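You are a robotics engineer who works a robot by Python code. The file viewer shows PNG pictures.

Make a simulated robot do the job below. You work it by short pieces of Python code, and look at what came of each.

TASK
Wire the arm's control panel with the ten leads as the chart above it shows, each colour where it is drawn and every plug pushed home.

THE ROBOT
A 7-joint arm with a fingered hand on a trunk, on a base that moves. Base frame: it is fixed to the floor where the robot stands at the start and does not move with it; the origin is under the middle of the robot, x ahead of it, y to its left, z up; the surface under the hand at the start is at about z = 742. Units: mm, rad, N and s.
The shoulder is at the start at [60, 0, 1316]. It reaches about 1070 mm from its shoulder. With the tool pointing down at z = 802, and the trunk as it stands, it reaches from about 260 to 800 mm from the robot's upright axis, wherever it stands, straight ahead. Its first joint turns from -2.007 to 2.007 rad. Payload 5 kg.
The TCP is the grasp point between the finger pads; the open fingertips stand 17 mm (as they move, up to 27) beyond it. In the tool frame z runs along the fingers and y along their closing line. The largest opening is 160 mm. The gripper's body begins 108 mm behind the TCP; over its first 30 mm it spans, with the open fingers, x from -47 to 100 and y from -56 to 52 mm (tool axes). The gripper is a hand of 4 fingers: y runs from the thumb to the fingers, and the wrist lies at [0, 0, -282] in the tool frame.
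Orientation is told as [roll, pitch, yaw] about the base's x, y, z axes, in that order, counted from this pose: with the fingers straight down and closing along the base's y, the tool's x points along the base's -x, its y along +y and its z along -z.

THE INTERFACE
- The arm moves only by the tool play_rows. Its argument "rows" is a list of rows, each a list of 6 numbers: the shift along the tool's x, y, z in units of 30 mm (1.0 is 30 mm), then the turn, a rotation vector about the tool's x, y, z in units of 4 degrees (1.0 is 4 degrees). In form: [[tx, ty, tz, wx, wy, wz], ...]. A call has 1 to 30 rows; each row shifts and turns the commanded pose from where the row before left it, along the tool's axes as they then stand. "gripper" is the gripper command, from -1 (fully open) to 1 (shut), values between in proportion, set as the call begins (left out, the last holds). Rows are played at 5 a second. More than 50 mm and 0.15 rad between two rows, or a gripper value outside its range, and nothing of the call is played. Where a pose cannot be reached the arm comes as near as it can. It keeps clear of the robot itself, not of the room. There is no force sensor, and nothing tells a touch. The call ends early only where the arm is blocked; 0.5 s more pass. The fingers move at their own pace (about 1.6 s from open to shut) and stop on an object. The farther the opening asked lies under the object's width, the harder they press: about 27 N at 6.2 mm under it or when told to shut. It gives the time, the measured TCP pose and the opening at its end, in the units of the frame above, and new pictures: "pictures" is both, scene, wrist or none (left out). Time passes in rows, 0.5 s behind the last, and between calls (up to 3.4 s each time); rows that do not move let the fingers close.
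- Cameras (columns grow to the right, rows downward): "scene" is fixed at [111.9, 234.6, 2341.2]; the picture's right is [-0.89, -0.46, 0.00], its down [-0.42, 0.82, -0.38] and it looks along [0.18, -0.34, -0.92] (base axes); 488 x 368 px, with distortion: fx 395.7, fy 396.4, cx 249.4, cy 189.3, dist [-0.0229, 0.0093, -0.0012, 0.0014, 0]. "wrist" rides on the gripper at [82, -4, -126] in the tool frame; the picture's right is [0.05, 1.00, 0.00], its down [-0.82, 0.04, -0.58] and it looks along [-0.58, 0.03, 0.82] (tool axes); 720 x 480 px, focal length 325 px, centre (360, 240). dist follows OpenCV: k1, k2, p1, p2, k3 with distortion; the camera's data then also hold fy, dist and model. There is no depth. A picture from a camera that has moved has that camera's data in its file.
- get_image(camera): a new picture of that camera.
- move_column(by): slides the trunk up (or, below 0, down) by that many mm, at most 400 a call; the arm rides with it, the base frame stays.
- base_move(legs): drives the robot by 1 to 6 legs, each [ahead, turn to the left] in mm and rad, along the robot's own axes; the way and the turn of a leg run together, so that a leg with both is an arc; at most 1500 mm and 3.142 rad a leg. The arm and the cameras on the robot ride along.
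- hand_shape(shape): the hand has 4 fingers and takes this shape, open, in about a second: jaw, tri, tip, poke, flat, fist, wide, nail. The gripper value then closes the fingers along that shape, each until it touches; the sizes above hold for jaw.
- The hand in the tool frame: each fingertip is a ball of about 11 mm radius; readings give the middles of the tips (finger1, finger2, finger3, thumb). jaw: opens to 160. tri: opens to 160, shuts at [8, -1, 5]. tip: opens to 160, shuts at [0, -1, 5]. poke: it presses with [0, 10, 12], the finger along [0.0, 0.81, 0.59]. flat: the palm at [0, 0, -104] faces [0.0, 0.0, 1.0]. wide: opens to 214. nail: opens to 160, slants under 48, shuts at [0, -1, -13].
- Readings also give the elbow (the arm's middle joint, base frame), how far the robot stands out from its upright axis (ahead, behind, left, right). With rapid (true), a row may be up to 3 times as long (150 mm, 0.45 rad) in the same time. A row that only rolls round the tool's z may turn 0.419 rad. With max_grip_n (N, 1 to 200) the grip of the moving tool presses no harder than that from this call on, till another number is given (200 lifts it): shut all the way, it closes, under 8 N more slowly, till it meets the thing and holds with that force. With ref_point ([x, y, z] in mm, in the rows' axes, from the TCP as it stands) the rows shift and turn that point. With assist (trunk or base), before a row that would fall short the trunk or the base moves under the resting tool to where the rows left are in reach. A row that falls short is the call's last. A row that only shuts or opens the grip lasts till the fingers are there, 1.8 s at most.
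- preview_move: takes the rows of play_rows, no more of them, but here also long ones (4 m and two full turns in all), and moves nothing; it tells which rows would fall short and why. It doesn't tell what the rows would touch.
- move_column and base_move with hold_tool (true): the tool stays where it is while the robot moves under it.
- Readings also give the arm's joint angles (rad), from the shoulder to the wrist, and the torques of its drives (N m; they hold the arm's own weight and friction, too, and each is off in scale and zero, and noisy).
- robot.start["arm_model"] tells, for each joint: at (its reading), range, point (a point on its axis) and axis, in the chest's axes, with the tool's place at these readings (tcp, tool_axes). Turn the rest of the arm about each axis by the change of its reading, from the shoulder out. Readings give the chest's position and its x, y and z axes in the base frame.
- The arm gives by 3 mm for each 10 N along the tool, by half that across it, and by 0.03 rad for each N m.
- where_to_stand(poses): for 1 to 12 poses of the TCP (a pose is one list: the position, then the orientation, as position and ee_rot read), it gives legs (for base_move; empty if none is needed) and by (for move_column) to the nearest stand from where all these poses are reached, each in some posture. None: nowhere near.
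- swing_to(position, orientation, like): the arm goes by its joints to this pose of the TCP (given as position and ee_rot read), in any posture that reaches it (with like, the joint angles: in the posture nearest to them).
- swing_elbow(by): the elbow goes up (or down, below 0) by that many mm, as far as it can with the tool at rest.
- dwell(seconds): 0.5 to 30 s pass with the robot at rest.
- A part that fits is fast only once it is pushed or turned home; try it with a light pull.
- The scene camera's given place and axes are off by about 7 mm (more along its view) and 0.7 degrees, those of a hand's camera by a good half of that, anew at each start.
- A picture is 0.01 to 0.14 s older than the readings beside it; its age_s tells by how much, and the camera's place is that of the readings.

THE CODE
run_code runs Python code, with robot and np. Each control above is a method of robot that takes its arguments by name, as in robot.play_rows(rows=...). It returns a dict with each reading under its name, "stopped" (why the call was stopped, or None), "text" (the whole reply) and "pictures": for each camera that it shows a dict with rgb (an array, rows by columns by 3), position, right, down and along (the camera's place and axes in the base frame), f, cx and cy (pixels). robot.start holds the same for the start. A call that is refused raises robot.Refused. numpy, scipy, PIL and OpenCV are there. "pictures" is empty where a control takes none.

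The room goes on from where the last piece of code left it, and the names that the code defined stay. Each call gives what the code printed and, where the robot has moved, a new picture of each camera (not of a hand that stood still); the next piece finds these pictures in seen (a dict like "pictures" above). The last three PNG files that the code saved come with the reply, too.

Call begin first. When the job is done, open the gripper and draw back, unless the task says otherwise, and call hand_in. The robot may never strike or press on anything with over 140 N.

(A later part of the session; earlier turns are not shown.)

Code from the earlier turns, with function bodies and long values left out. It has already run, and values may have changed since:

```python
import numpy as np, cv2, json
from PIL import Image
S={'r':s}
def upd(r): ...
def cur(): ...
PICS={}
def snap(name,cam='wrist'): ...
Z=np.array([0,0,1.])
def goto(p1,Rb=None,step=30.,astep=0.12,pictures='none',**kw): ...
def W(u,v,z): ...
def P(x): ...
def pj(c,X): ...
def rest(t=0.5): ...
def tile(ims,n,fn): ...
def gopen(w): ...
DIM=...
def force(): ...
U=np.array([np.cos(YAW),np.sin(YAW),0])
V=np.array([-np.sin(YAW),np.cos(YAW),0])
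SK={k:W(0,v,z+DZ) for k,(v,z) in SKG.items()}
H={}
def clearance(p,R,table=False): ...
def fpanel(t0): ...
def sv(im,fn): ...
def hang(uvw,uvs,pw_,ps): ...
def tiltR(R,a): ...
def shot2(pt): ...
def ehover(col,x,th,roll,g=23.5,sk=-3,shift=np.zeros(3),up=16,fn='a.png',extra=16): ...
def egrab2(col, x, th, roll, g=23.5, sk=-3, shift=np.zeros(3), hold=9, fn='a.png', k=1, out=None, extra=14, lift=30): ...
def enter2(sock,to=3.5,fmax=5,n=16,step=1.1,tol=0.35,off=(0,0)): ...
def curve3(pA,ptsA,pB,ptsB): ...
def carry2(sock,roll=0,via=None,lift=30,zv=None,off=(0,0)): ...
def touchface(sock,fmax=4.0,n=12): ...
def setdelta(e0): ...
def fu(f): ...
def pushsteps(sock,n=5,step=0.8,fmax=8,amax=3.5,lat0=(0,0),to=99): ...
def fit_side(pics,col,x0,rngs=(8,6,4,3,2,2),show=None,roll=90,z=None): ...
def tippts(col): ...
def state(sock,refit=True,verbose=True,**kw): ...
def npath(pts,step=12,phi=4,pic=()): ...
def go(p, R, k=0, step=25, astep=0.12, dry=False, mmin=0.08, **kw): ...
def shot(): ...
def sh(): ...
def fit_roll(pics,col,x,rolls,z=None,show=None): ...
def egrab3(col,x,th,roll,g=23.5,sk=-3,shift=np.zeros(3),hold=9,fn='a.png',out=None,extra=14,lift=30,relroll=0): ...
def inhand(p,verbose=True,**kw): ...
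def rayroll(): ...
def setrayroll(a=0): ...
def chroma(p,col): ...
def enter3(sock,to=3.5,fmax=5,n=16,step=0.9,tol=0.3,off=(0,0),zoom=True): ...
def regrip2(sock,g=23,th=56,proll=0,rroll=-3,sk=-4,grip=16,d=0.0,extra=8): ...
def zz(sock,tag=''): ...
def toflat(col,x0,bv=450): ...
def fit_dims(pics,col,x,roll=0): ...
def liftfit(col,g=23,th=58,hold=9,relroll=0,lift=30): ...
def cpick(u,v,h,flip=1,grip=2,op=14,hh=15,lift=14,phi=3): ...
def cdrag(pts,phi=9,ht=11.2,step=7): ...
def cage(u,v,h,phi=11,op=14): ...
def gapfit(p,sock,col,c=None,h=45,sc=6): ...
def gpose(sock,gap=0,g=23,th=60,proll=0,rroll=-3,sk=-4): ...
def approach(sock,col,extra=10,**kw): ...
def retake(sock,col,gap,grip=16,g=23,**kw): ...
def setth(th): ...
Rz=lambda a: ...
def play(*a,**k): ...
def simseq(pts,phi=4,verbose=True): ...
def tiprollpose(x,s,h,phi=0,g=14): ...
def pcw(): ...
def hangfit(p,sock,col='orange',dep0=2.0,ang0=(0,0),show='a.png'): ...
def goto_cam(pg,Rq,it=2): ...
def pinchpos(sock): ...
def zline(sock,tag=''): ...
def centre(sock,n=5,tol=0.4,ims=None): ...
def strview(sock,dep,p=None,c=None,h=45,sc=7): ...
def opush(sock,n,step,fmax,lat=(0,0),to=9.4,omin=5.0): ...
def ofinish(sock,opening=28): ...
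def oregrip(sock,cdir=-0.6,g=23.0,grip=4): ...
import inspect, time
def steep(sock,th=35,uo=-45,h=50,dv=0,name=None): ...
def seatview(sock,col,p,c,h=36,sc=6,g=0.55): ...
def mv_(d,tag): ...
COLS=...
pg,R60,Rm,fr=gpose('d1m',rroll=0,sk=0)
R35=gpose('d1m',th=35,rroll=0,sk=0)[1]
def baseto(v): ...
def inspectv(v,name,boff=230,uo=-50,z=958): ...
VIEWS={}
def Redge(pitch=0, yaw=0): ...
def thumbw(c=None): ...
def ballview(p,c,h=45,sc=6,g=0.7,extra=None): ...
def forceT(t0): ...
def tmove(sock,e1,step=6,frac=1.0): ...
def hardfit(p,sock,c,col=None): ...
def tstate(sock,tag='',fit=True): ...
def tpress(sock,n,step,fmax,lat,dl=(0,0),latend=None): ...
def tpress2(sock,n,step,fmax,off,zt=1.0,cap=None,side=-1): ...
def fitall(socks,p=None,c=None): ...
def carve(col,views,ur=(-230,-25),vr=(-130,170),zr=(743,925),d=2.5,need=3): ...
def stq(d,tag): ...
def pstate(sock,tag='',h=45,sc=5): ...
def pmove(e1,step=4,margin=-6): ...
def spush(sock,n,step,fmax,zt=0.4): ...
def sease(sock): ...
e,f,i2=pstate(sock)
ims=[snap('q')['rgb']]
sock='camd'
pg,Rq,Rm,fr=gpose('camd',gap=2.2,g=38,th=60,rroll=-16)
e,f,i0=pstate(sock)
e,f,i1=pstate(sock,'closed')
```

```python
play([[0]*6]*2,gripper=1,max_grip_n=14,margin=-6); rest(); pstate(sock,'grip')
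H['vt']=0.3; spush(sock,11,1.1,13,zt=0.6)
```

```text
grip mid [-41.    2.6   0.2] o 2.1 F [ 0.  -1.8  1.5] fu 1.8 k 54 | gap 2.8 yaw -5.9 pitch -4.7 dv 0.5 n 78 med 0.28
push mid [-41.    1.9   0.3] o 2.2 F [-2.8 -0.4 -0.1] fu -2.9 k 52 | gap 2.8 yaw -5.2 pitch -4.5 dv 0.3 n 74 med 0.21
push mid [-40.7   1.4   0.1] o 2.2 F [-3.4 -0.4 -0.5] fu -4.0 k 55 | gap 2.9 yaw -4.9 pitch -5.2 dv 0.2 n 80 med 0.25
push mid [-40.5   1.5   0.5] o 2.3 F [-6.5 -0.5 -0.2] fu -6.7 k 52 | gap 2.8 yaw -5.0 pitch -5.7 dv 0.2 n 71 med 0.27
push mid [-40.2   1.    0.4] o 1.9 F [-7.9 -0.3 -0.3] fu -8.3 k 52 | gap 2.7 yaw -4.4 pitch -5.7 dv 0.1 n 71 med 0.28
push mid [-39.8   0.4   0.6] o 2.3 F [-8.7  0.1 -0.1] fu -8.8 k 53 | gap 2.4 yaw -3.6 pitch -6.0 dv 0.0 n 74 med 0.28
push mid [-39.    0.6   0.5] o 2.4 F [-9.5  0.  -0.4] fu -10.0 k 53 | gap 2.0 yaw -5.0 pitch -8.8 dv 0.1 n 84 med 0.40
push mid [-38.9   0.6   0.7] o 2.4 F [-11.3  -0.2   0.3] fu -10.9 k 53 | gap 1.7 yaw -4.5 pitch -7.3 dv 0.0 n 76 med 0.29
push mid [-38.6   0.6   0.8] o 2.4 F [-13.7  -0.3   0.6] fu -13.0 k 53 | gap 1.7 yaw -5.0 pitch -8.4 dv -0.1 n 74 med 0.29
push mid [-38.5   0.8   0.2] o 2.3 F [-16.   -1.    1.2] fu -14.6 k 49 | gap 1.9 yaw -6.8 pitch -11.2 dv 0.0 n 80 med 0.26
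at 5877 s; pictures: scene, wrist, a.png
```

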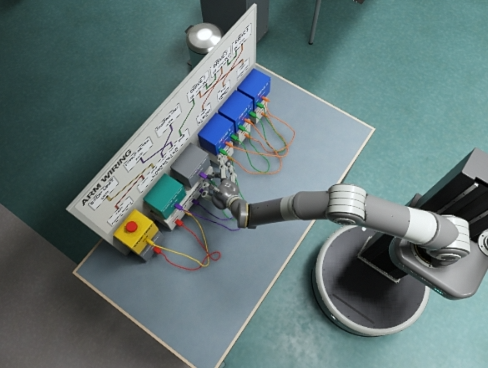

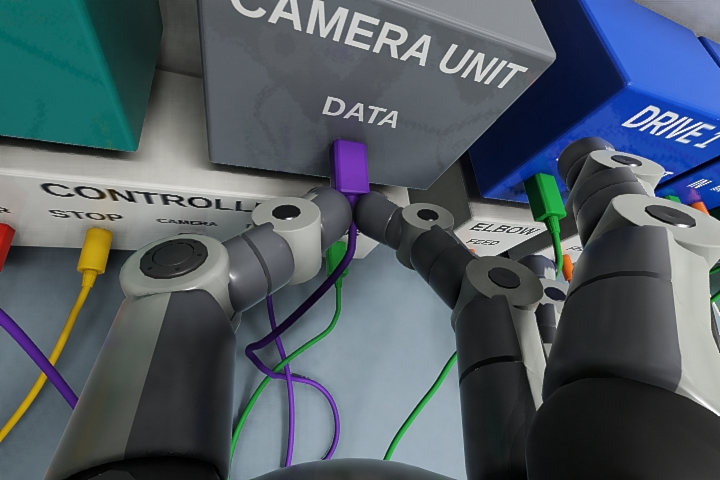

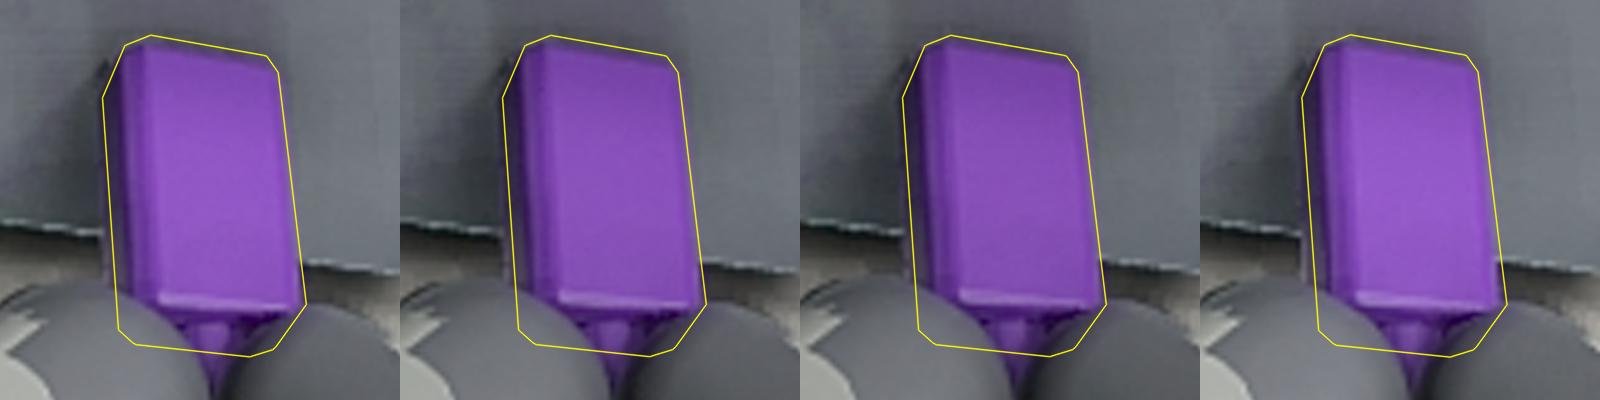

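```python
play([[0]*6]*2,gripper=1,max_grip_n=17,margin=-6)
H['vt']=0.0; spush(sock,7,0.9,20.5,zt=1.2)
```

```text
push mid [-38.4   0.8   0.3] o 2.5 F [-16.1   0.3   0.1] fu -16.0 k 52 | gap 1.5 yaw -4.1 pitch -6.4 dv 0.1 n 72 med 0.28
push mid [-38.2   0.7   0.4] o 2.6 F [-20.4  -0.7   1.2] fu -19.0 k 52 | gap 1.5 yaw -4.1 pitch -6.8 dv 0.1 n 72 med 0.29
push mid [-38.1   0.5   1. ] o 2.6 F [-21.3   0.6   0.9] fu -20.2 k 52 | gap 1.3 yaw -4.1 pitch -7.7 dv -0.1 n 76 med 0.29
push mid [-38.    0.4   0.9] o 2.6 F [-21.4   0.6   1. ] fu -20.2 k 51 | gap 1.6 yaw -5.1 pitch -10.0 dv -0.1 n 80 med 0.29
push mid [-37.9   0.4   0.8] o 2.4 F [-23.7   0.6   0.9] fu -22.6 k 51 | gap 1.3 yaw -4.0 pitch -7.4 dv -0.1 n 69 med 0.25
at 5882 s; pictures: scene, wrist, a.png
```

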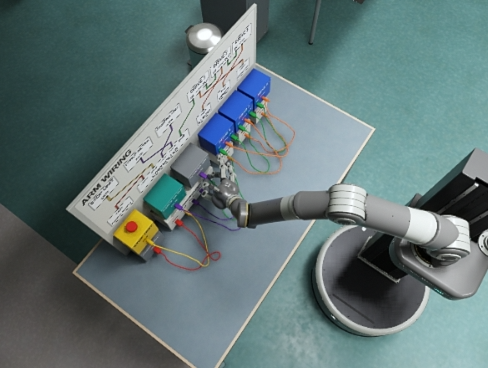

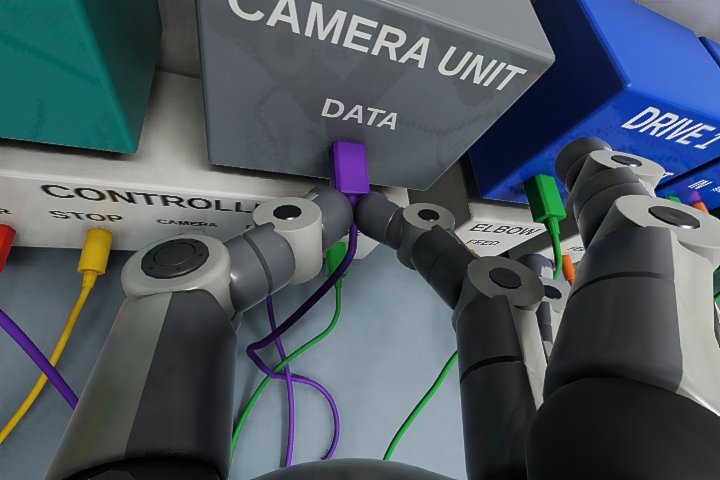

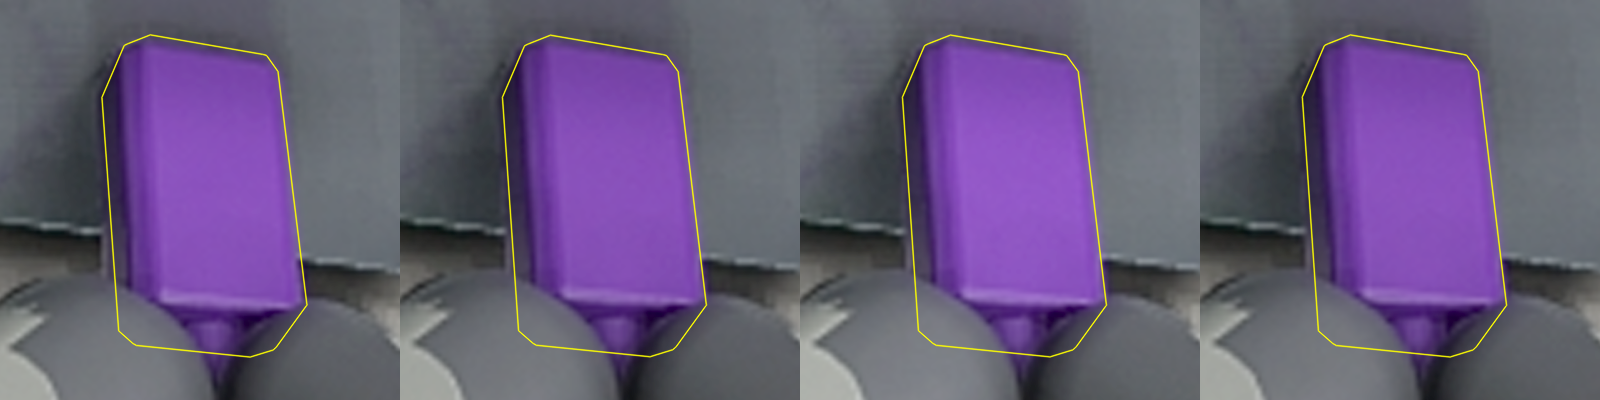

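```python
sease(sock)
play([[0]*6]*2,gripper=gopen(19),margin=-6); rest(); e,f,i0=pstate(sock,'open')
pmove((-44,0.0,9)); e,f,i1=pstate(sock); pmove((-48,-2,22)); e,f,i2=pstate(sock); fitall(['d1i'],PICS['ps'],H['tc'])
tile([i0,i1,i2],3,'a.png')
```

```text
ease mid [-38.2   0.3   1.1] o 2.5 F [-14.2   1.8   0.5] fu -13.6 k 51 | gap 1.2 yaw -3.7 pitch -7.3 dv -0.1 n 71 med 0.27
ease mid [-38.9   0.    2.1] o 2.4 F [-5.3  3.1  0.6] fu -4.6 k 52 | gap 0.9 yaw -2.0 pitch -5.5 dv -0.1 n 70 med 0.25
open mid [-34.9  -2.5   1.8] o 20.1 F [0.1 1.8 0.1] fu 0.2 k 58 | gap 0.2 yaw 0.8 pitch -1.0 dv -0.3 n 72 med 0.11
 mid [-44.   -1.1   9.2] o 20.7 F [-1.8 -0.2  1.3] fu -0.2 k 63 | gap 0.3 yaw 0.6 pitch -1.6 dv -0.2 n 79 med 0.15
 mid [-48.4  -2.1  21.4] o 20.7 F [-3.2 -0.4  2.4] fu -0.3 k 61 | gap 0.3 yaw 0.6 pitch -1.5 dv -0.2 n 67 med 0.11
   d1i gap 0.1 yaw 1.1 pitch 3.1 dv 0.2 n 58 med 0.21
at 5889 s; pictures: scene, wrist, a.png
```

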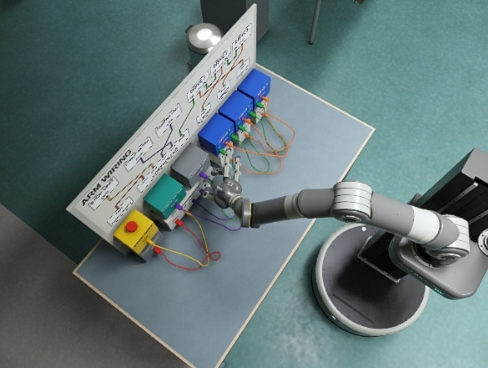

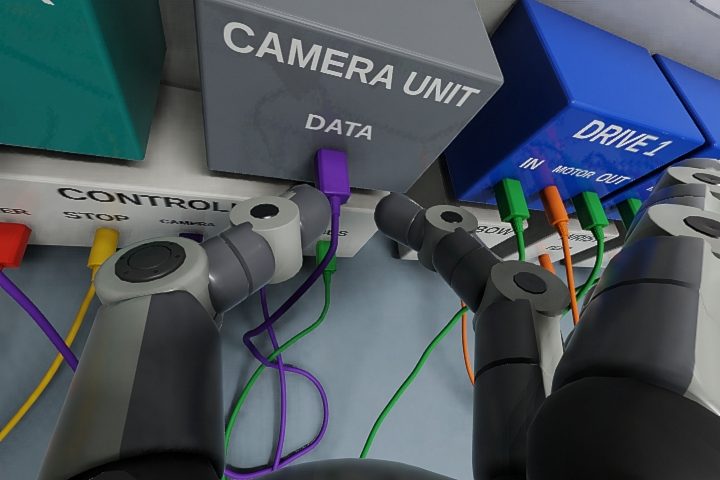

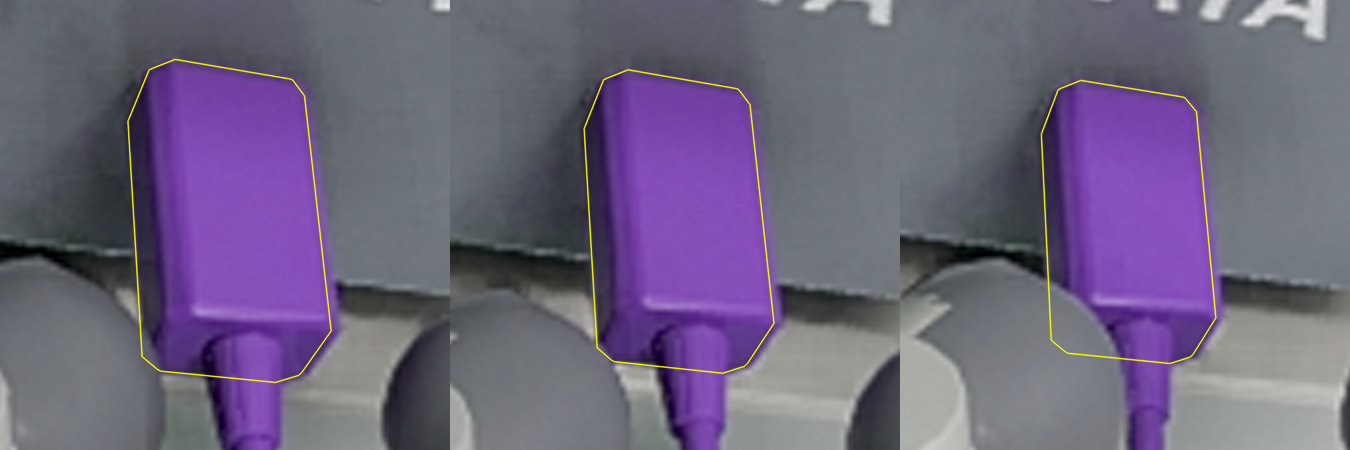

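```python
goto(cur()[0]-U*50+Z*45,cur()[1],10); play([[0]*6]*2,gripper=-1); go(W(-170,40,1010),R60,step=20)
p,c=inspectv(285,'f5',uo=-58); A=[seatview(s_,COLS[s_],p,c,h=32,sc=5) for s_ in ('stop','force')]; B=[seatview(s_,COLS[s_],p,c,h=23,sc=7) for s_ in ('psu','pw','cs')]; fitall(['stop','force','psu','pw','cs'],p,c)
p,c=inspectv(105,'f4'); A+=[seatview(s_,COLS[s_],p,c,h=32,sc=5) for s_ in ('force','camd')]; B+=[seatview(s_,COLS[s_],p,c,h=23,sc=7) for s_ in ('cc','cf')]; fitall(['force','camd','cs','cc','cf'],p,c)
tile(A,4,'a.png'); tile(B,5,'b.png')
```

```text
base [-843.24   56.59] 88.7 None []
f5 k 38 cam [ -65.9  293.9 1103.5] [ 1.44  0.85  0.29  1.37  2.37 -0.61 -0.43]
   stop gap 4.6 yaw 10.8 pitch -27.9 dv -0.1 n 48 med 0.14
   force gap 0.1 yaw -0.2 pitch 0.4 dv -0.4 n 58 med 0.20
   psu gap 0.4 yaw -0.9 pitch 5.9 dv 0.1 n 46 med 0.18
   pw gap 0.1 yaw 0.7 pitch 5.3 dv -0.0 n 56 med 0.31
   cs gap 0.7 yaw -0.7 pitch -0.3 dv -0.1 n 42 med 0.11
base [-852.55 -126.51] 88.9 None []
f4 k 33 cam [ -58.2  116.1 1102.5] [ 1.45  0.88  0.31  1.32  2.37 -0.63 -0.45]
   force gap 0.1 yaw -0.3 pitch 0.2 dv -0.3 n 78 med 0.20
   camd gap -0.1 yaw 0.2 pitch -1.8 dv -0.1 n 46 med 0.25
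   cs gap 1.4 yaw -0.8 pitch -0.8 dv -0.1 n 42 med 0.27
   cc gap 0.3 yaw -0.3 pitch 5.8 dv -0.3 n 50 med 0.18
   cf gap 0.3 yaw 1.7 pitch 3.4 dv -0.3 n 51 med 0.15
at 5906 s; pictures: scene, wrist, a.png, b.png
```

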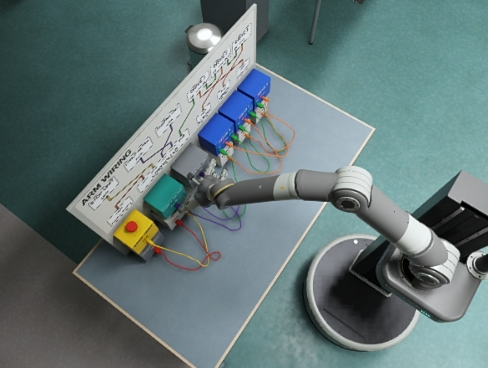

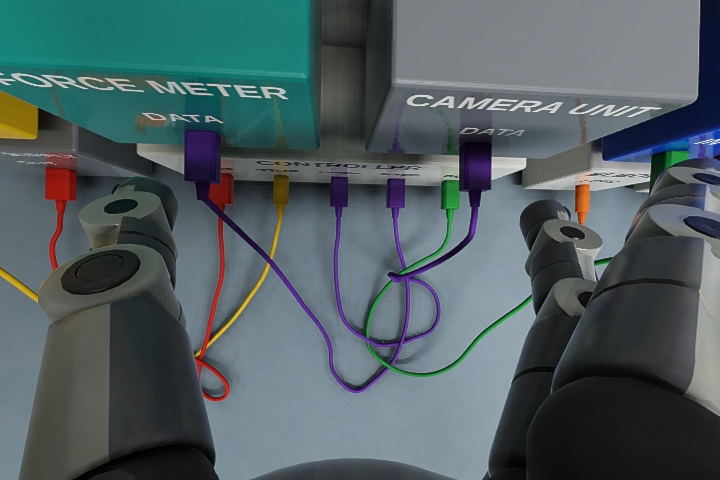

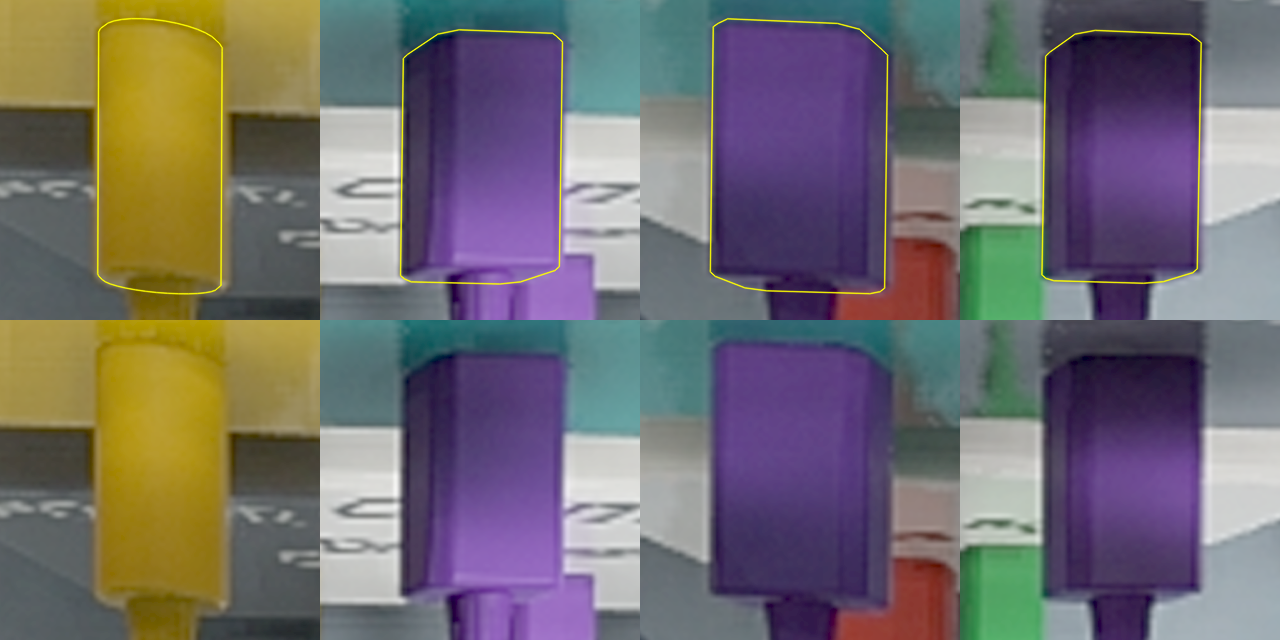

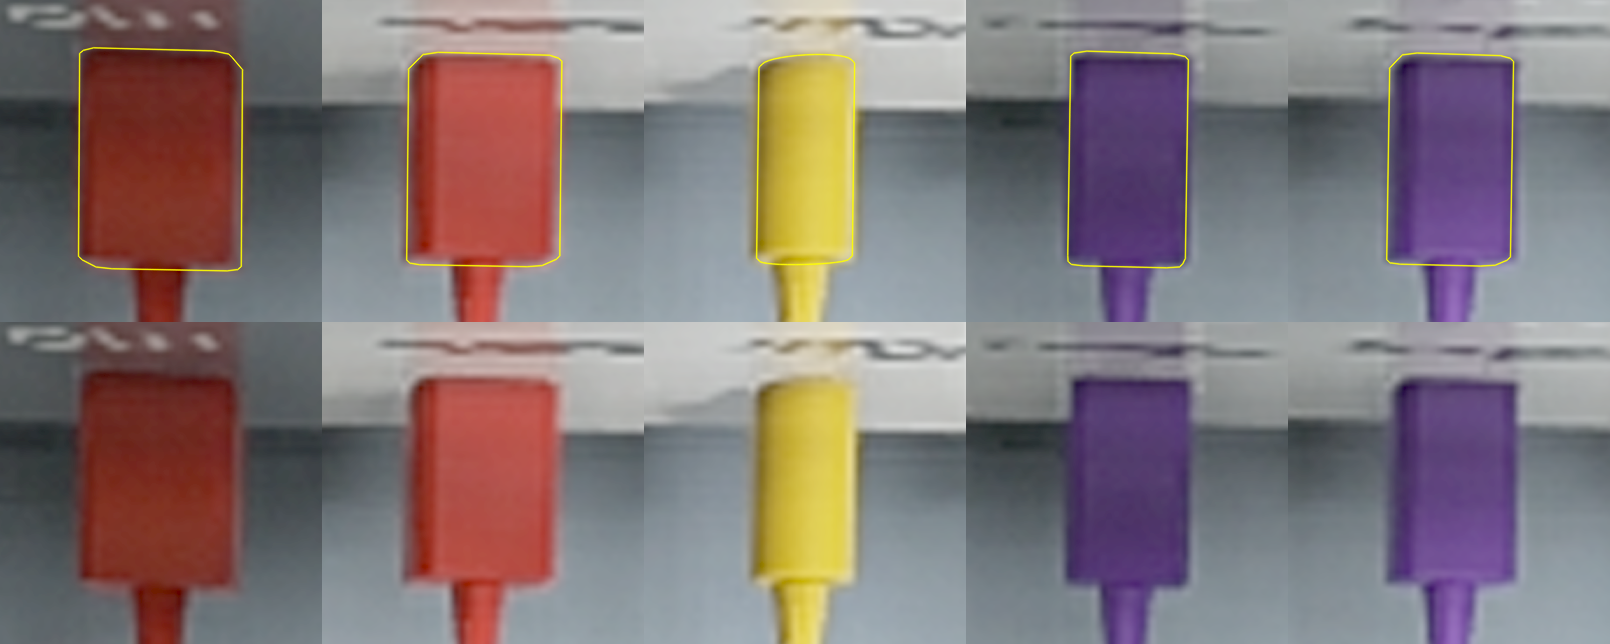

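```python
tile([seatview('cs','yellow',*VIEWS[n_],h=24,sc=7) for n_ in ('s4','f4','f5','c2','c3')],5,'c.png')
p,c=inspectv(-62,'f3'); A=[seatview(s_,COLS[s_],p,c,h=32,sc=5) for s_ in ('d1i','d1m','d1o')]; B=[seatview(s_,COLS[s_],p,c,h=23,sc=7) for s_ in ('bus','elb')]; fitall(['bus','elb'],p,c)
p,c=inspectv(-240,'f2'); A+=[seatview(s_,COLS[s_],p,c,h=32,sc=5) for s_ in ('d2i','d2m')]; B+=[seatview(s_,COLS[s_],p,c,h=23,sc=7) for s_ in ('wr','sh')]; fitall(['wr','sh'],p,c)
tile(A,5,'a.png'); tile(B,4,'b.png')
```

```text
base [-855.7  -295.07] 88.7 None []
f3 k 34 cam [ -56.9  -54.2 1101.5] [ 1.47  0.9   0.33  1.3   2.38 -0.65 -0.46]
   bus gap 0.3 yaw -0.2 pitch 5.0 dv 0.0 n 45 med 0.38
   elb gap 0.3 yaw 0.8 pitch 0.3 dv -0.0 n 30 med 0.09
base [-859.96 -469.73] 89.1 None []
f2 k 44 cam [ -57.  -229.4 1101.8] [ 1.46  0.91  0.33  1.28  2.37 -0.66 -0.46]
   wr gap 0.8 yaw 0.6 pitch 0.2 dv -0.0 n 41 med 0.10
   sh gap 0.7 yaw 1.0 pitch -0.1 dv -0.3 n 42 med 0.24
at 5919 s; pictures: scene, wrist, c.png, a.png, b.png
```

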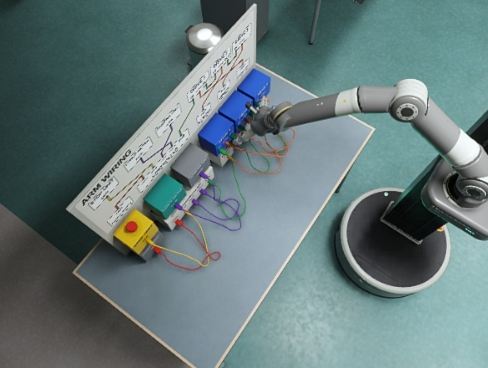

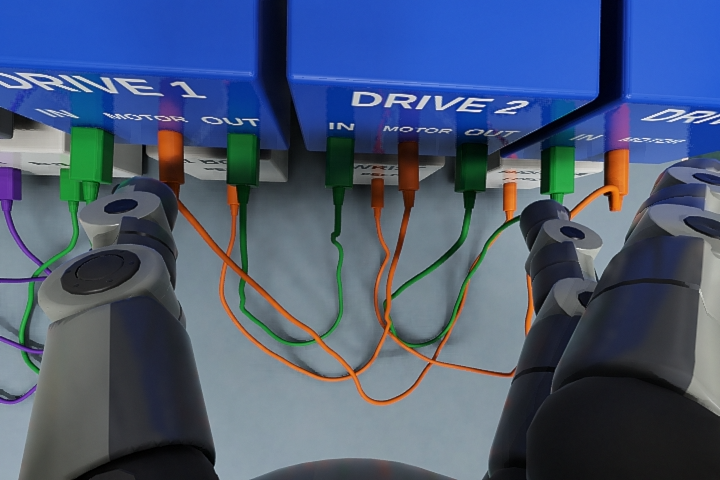

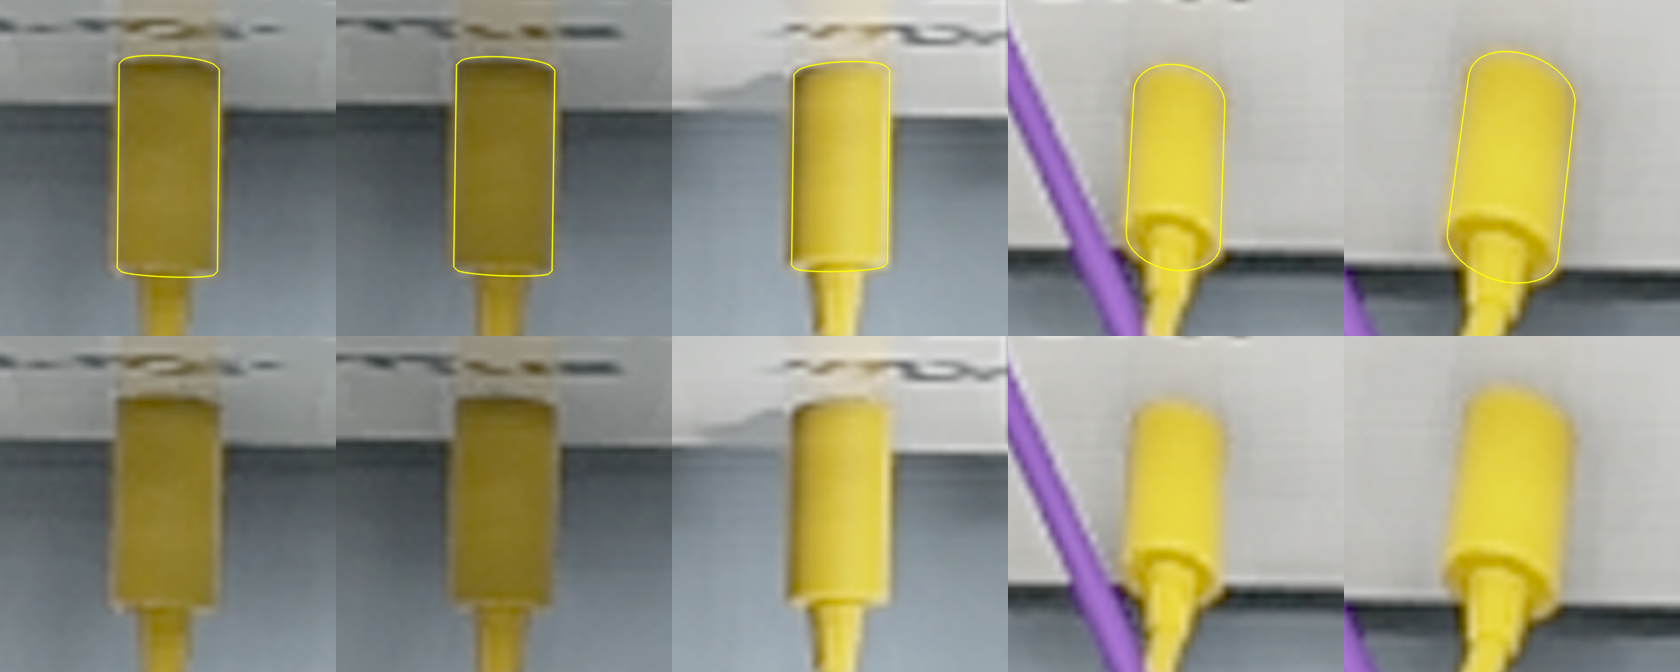

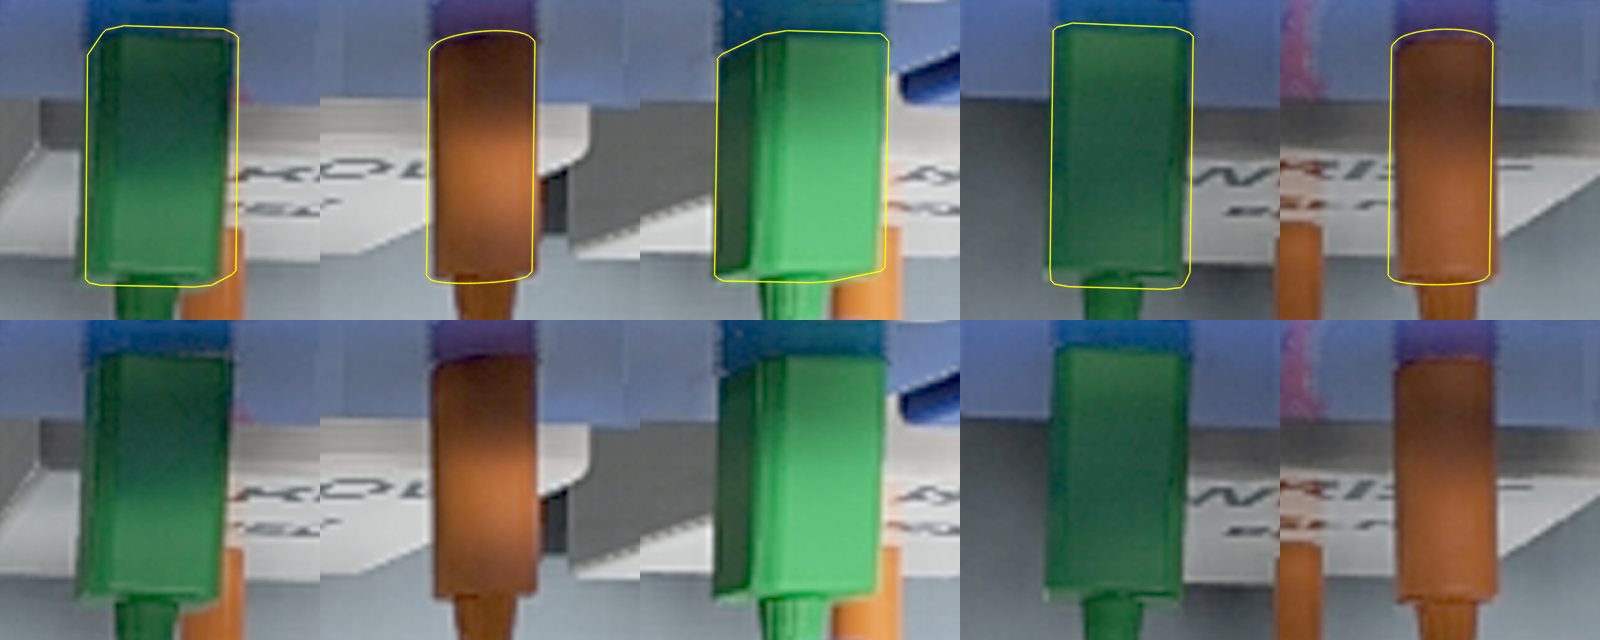

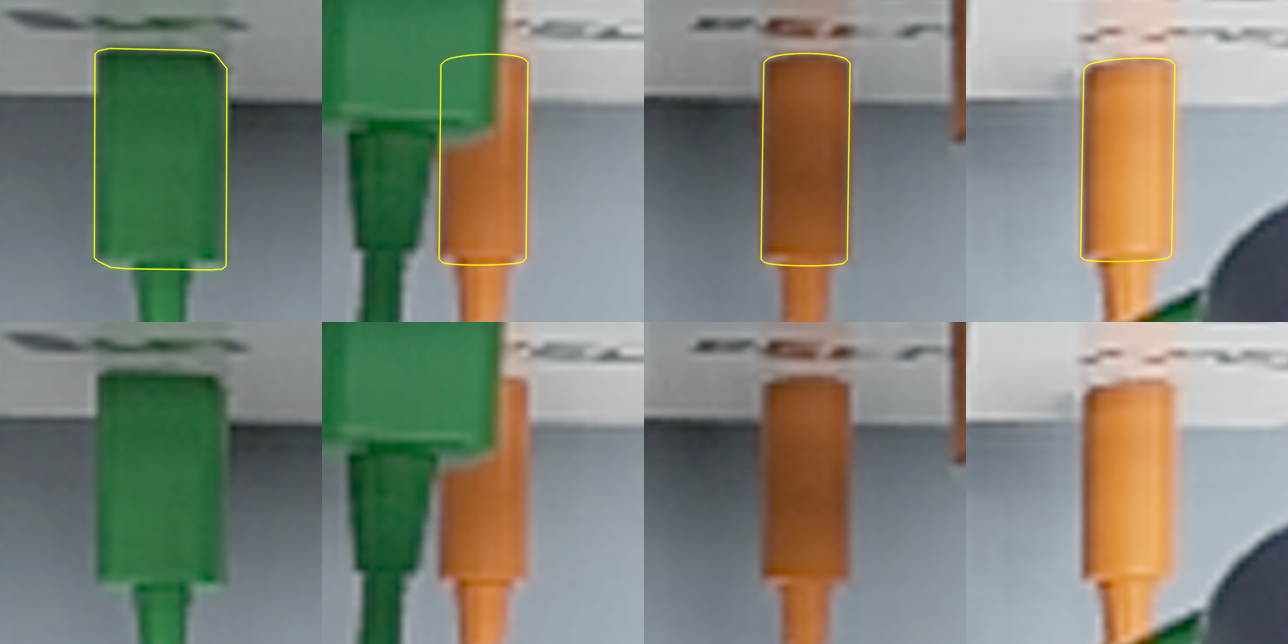

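```python
def frontedge(sock,p,c):
    col=COLS[sock]; hz=DIM[col][3]/2; rgb=p['rgb'].astype(np.float32)
    ch={'green':rgb[...,1]-rgb[...,2],'orange':rgb[...,0]-rgb[...,2],'red':rgb[...,0]-rgb[...,1],'purple':rgb[...,2]-rgb[...,1],'yellow':rgb[...,0]-rgb[...,2]}[col]
    us=np.arange(4.5,-5.5,-0.05); d=c[0]-SK[sock]; a=np.arctan2(d@V,d[2]); out=[]
    for w_ in (-2,-1,0,1,2):
        if DIM[col][0]=='cyl': aa=a+w_/hz; off=hz*(V*np.sin(aa)+Z*np.cos(aa))
        else: off=V*w_*1.5+Z*hz
        q=pj(c,SK[sock]+off+us[:,None]*U).astype(np.float32); out.append(cv2.remap(ch,q[:,0][None],q[:,1][None],cv2.INTER_CUBIC)[0])
    s=np.mean(out,0); lo=np.mean(s[(us<3.6)&(us>2.2)]); hi=np.mean(s[(us<-3.4)&(us>-4.8)]); t=(s-lo)/(hi-lo); m=(us<3)&(us>-4)
    return 3-np.sum(1-np.clip(t[m],0,1))*0.05
def table(socks,views):
    for s_ in socks:
        o=[]
        for n_ in views:
            p,c=VIEWS[n_]; d=c[0]-SK[s_]
            if abs(d@V)<(100 if SK[s_][2]>850 else 150): o.append('%s(%+d) %.2f'%(n_,d@V,-frontedge(s_,p,c)))
        print(s_.ljust(6),'  '.join(o))
table(['d1i','d1o','d2i','d2o','d3i','bus','d1m','d2m','d3m','elb','wr','sh','force','camd','cc','cf','psu','pw','cs'],['s1','s2','s3','s4','s5','f2','f3','f4','f5'])
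```

```text
d1i    s3(+33) -0.06  f3(+45) 0.04
d1o    s2(-47) 0.66  f2(-49) 0.68
d2i    s2(+7) 0.05  f2(+5) -0.03
d2o    s1(-40) 0.47  s2(+87) -0.21  f2(+85) -0.17
d3i    s1(+14) -0.07
bus    s3(-66) 2.53  s4(+104) 2.35  f3(-54) 1.55  f4(+116) 1.25
d1m    s2(-87) 0.57  s3(+73) -0.19  f2(-89) 0.58  f3(+85) 0.01
d2m    s1(-80) 0.86  s2(+47) 0.23  f2(+45) 0.16
d3m    s1(+54) -0.11
elb    s2(-87) 0.08  s3(+73) 1.13  f2(-89) -0.06  f3(+85) 0.54
wr     s1(-80) 0.70  s2(+47) 1.41  f2(+45) 1.33
sh     s1(+54) 0.94
force  s4(-85) 0.57  f4(-73) 0.55
camd   s3(-96) 0.59  s4(+74) 0.84  f3(-84) 0.65  f4(+86) 2.43
cc     s4(-5) 1.37  f4(+6) 1.47
cf     s3(-121) 1.63  s4(+49) 1.59  f3(-109) 1.02  f4(+61) 1.11
psu    s5(-66) 1.59  f5(-66) 1.66
pw     s4(-115) 2.00  s5(+73) 1.77  f4(-103) 0.94  f5(+73) 1.03
cs     s4(-60) 1.44  s5(+128) 1.04  f4(-48) 2.06  f5(+128) 0.97
at 5919 s; pictures: none, as the robot has not moved
```

```python
p,c=inspectv(-365,'f1')
tile([seatview(s_,COLS[s_],p,c,h=32,sc=5) for s_ in ('d2m','d2o','d3i','d3m')],4,'a.png')
table(['d2m','d2o','d3i','d3m','wr','sh'],['s1','f1'])
go(W(-140,-365,1010),R35,step=20); go(W(-290,-330,1080),R60,step=20)
rest(); p=snap('endR'); Image.fromarray(cv2.resize(p['rgb'],(1440,960),interpolation=cv2.INTER_CUBIC)).save('b.png')
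```

```text
base [-857.97 -589.4 ] 88.9 None []
f1 k 40 cam [ -58.3 -355.3 1102.1] [ 1.47  0.91  0.35  1.28  2.37 -0.65 -0.46]
d2m    s1(-80) 0.86  f1(-80) 0.89
d2o    s1(-40) 0.47  f1(-40) 0.48
d3i    s1(+14) -0.07  f1(+14) 0.06
d3m    s1(+54) -0.11  f1(+54) -0.08
wr     s1(-80) 0.70  f1(-80) 0.48
sh     s1(+54) 0.94  f1(+54) 0.74
at 5929 s; pictures: scene, wrist, a.png, b.png
```

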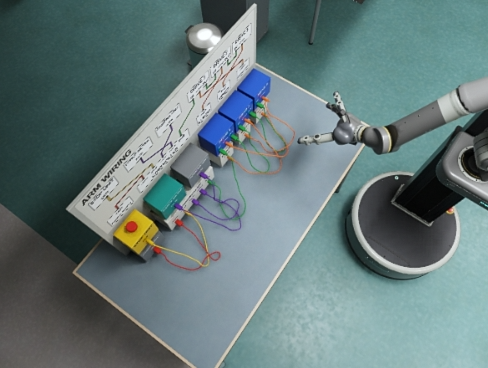

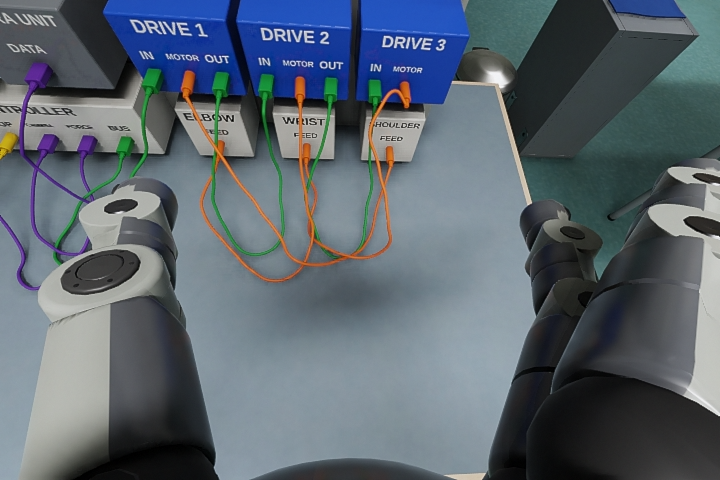

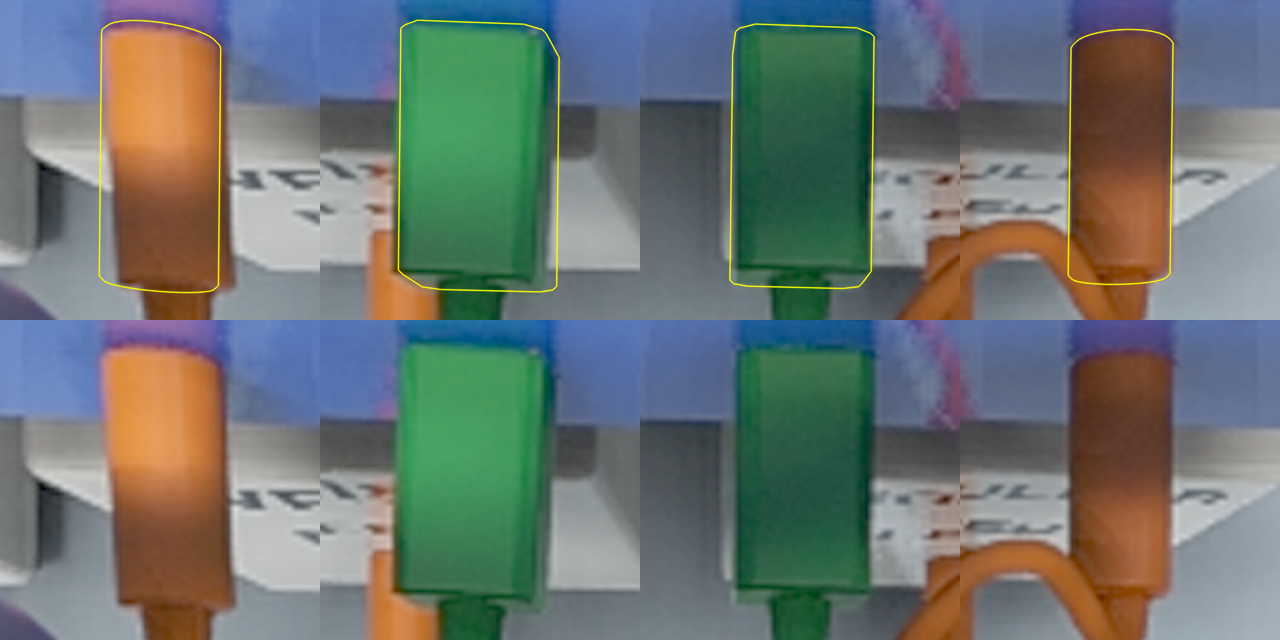

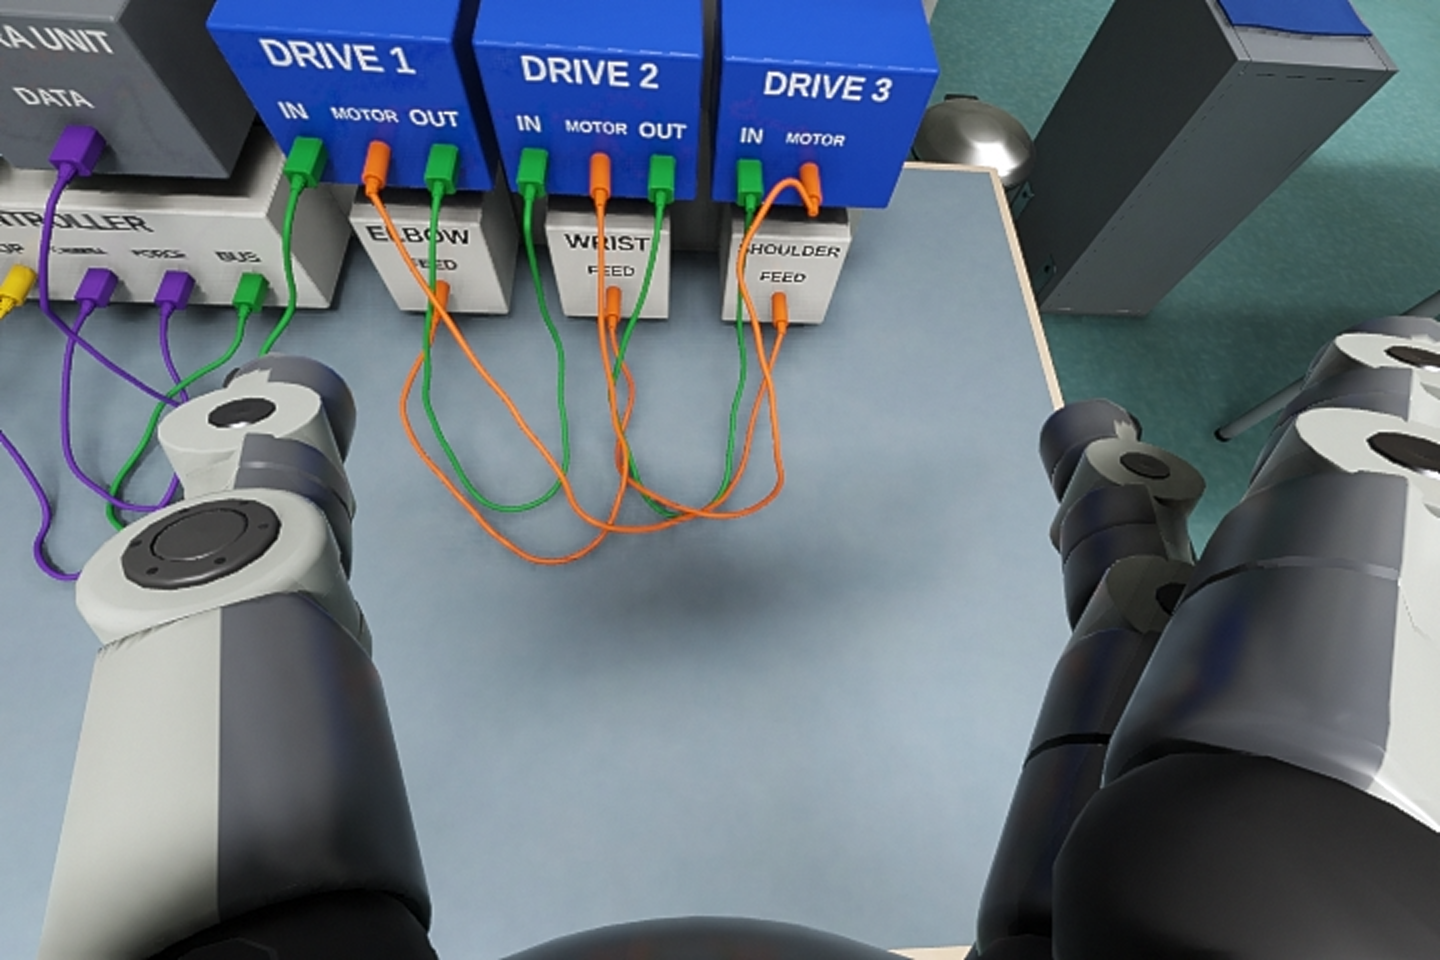

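```python
baseto(-150)
Rq=gpose('d1m',th=92,rroll=0,sk=0)[1]
go(W(-250,200,1160),Rq,step=20); rest(); p=snap('endL'); Image.fromarray(cv2.resize(p['rgb'],(1440,960),interpolation=cv2.INTER_CUBIC)).save('a.png')
go(W(-330,120,1130),R60,step=20); play([[0]*6]*2,gripper=-1); upd(robot.dwell(seconds=5))
s0_=robot.start['pictures']['scene']['rgb']; s1_=robot.get_image(camera='scene')['pictures']['scene']['rgb']
Image.fromarray(cv2.resize(np.hstack([s0_,s1_]),None,fx=1.9,fy=1.9,interpolation=cv2.INTER_CUBIC)).save('b.png'); print(S['r']['opening'],P(cur()[0]).round(0),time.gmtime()[3:5])
```

```text
base [-847.54 -155.2 ] 88.5 None []
160.1 [-329.  120. 1129.] (10, 17)
at 5941 s; pictures: scene, wrist, a.png, b.png
```

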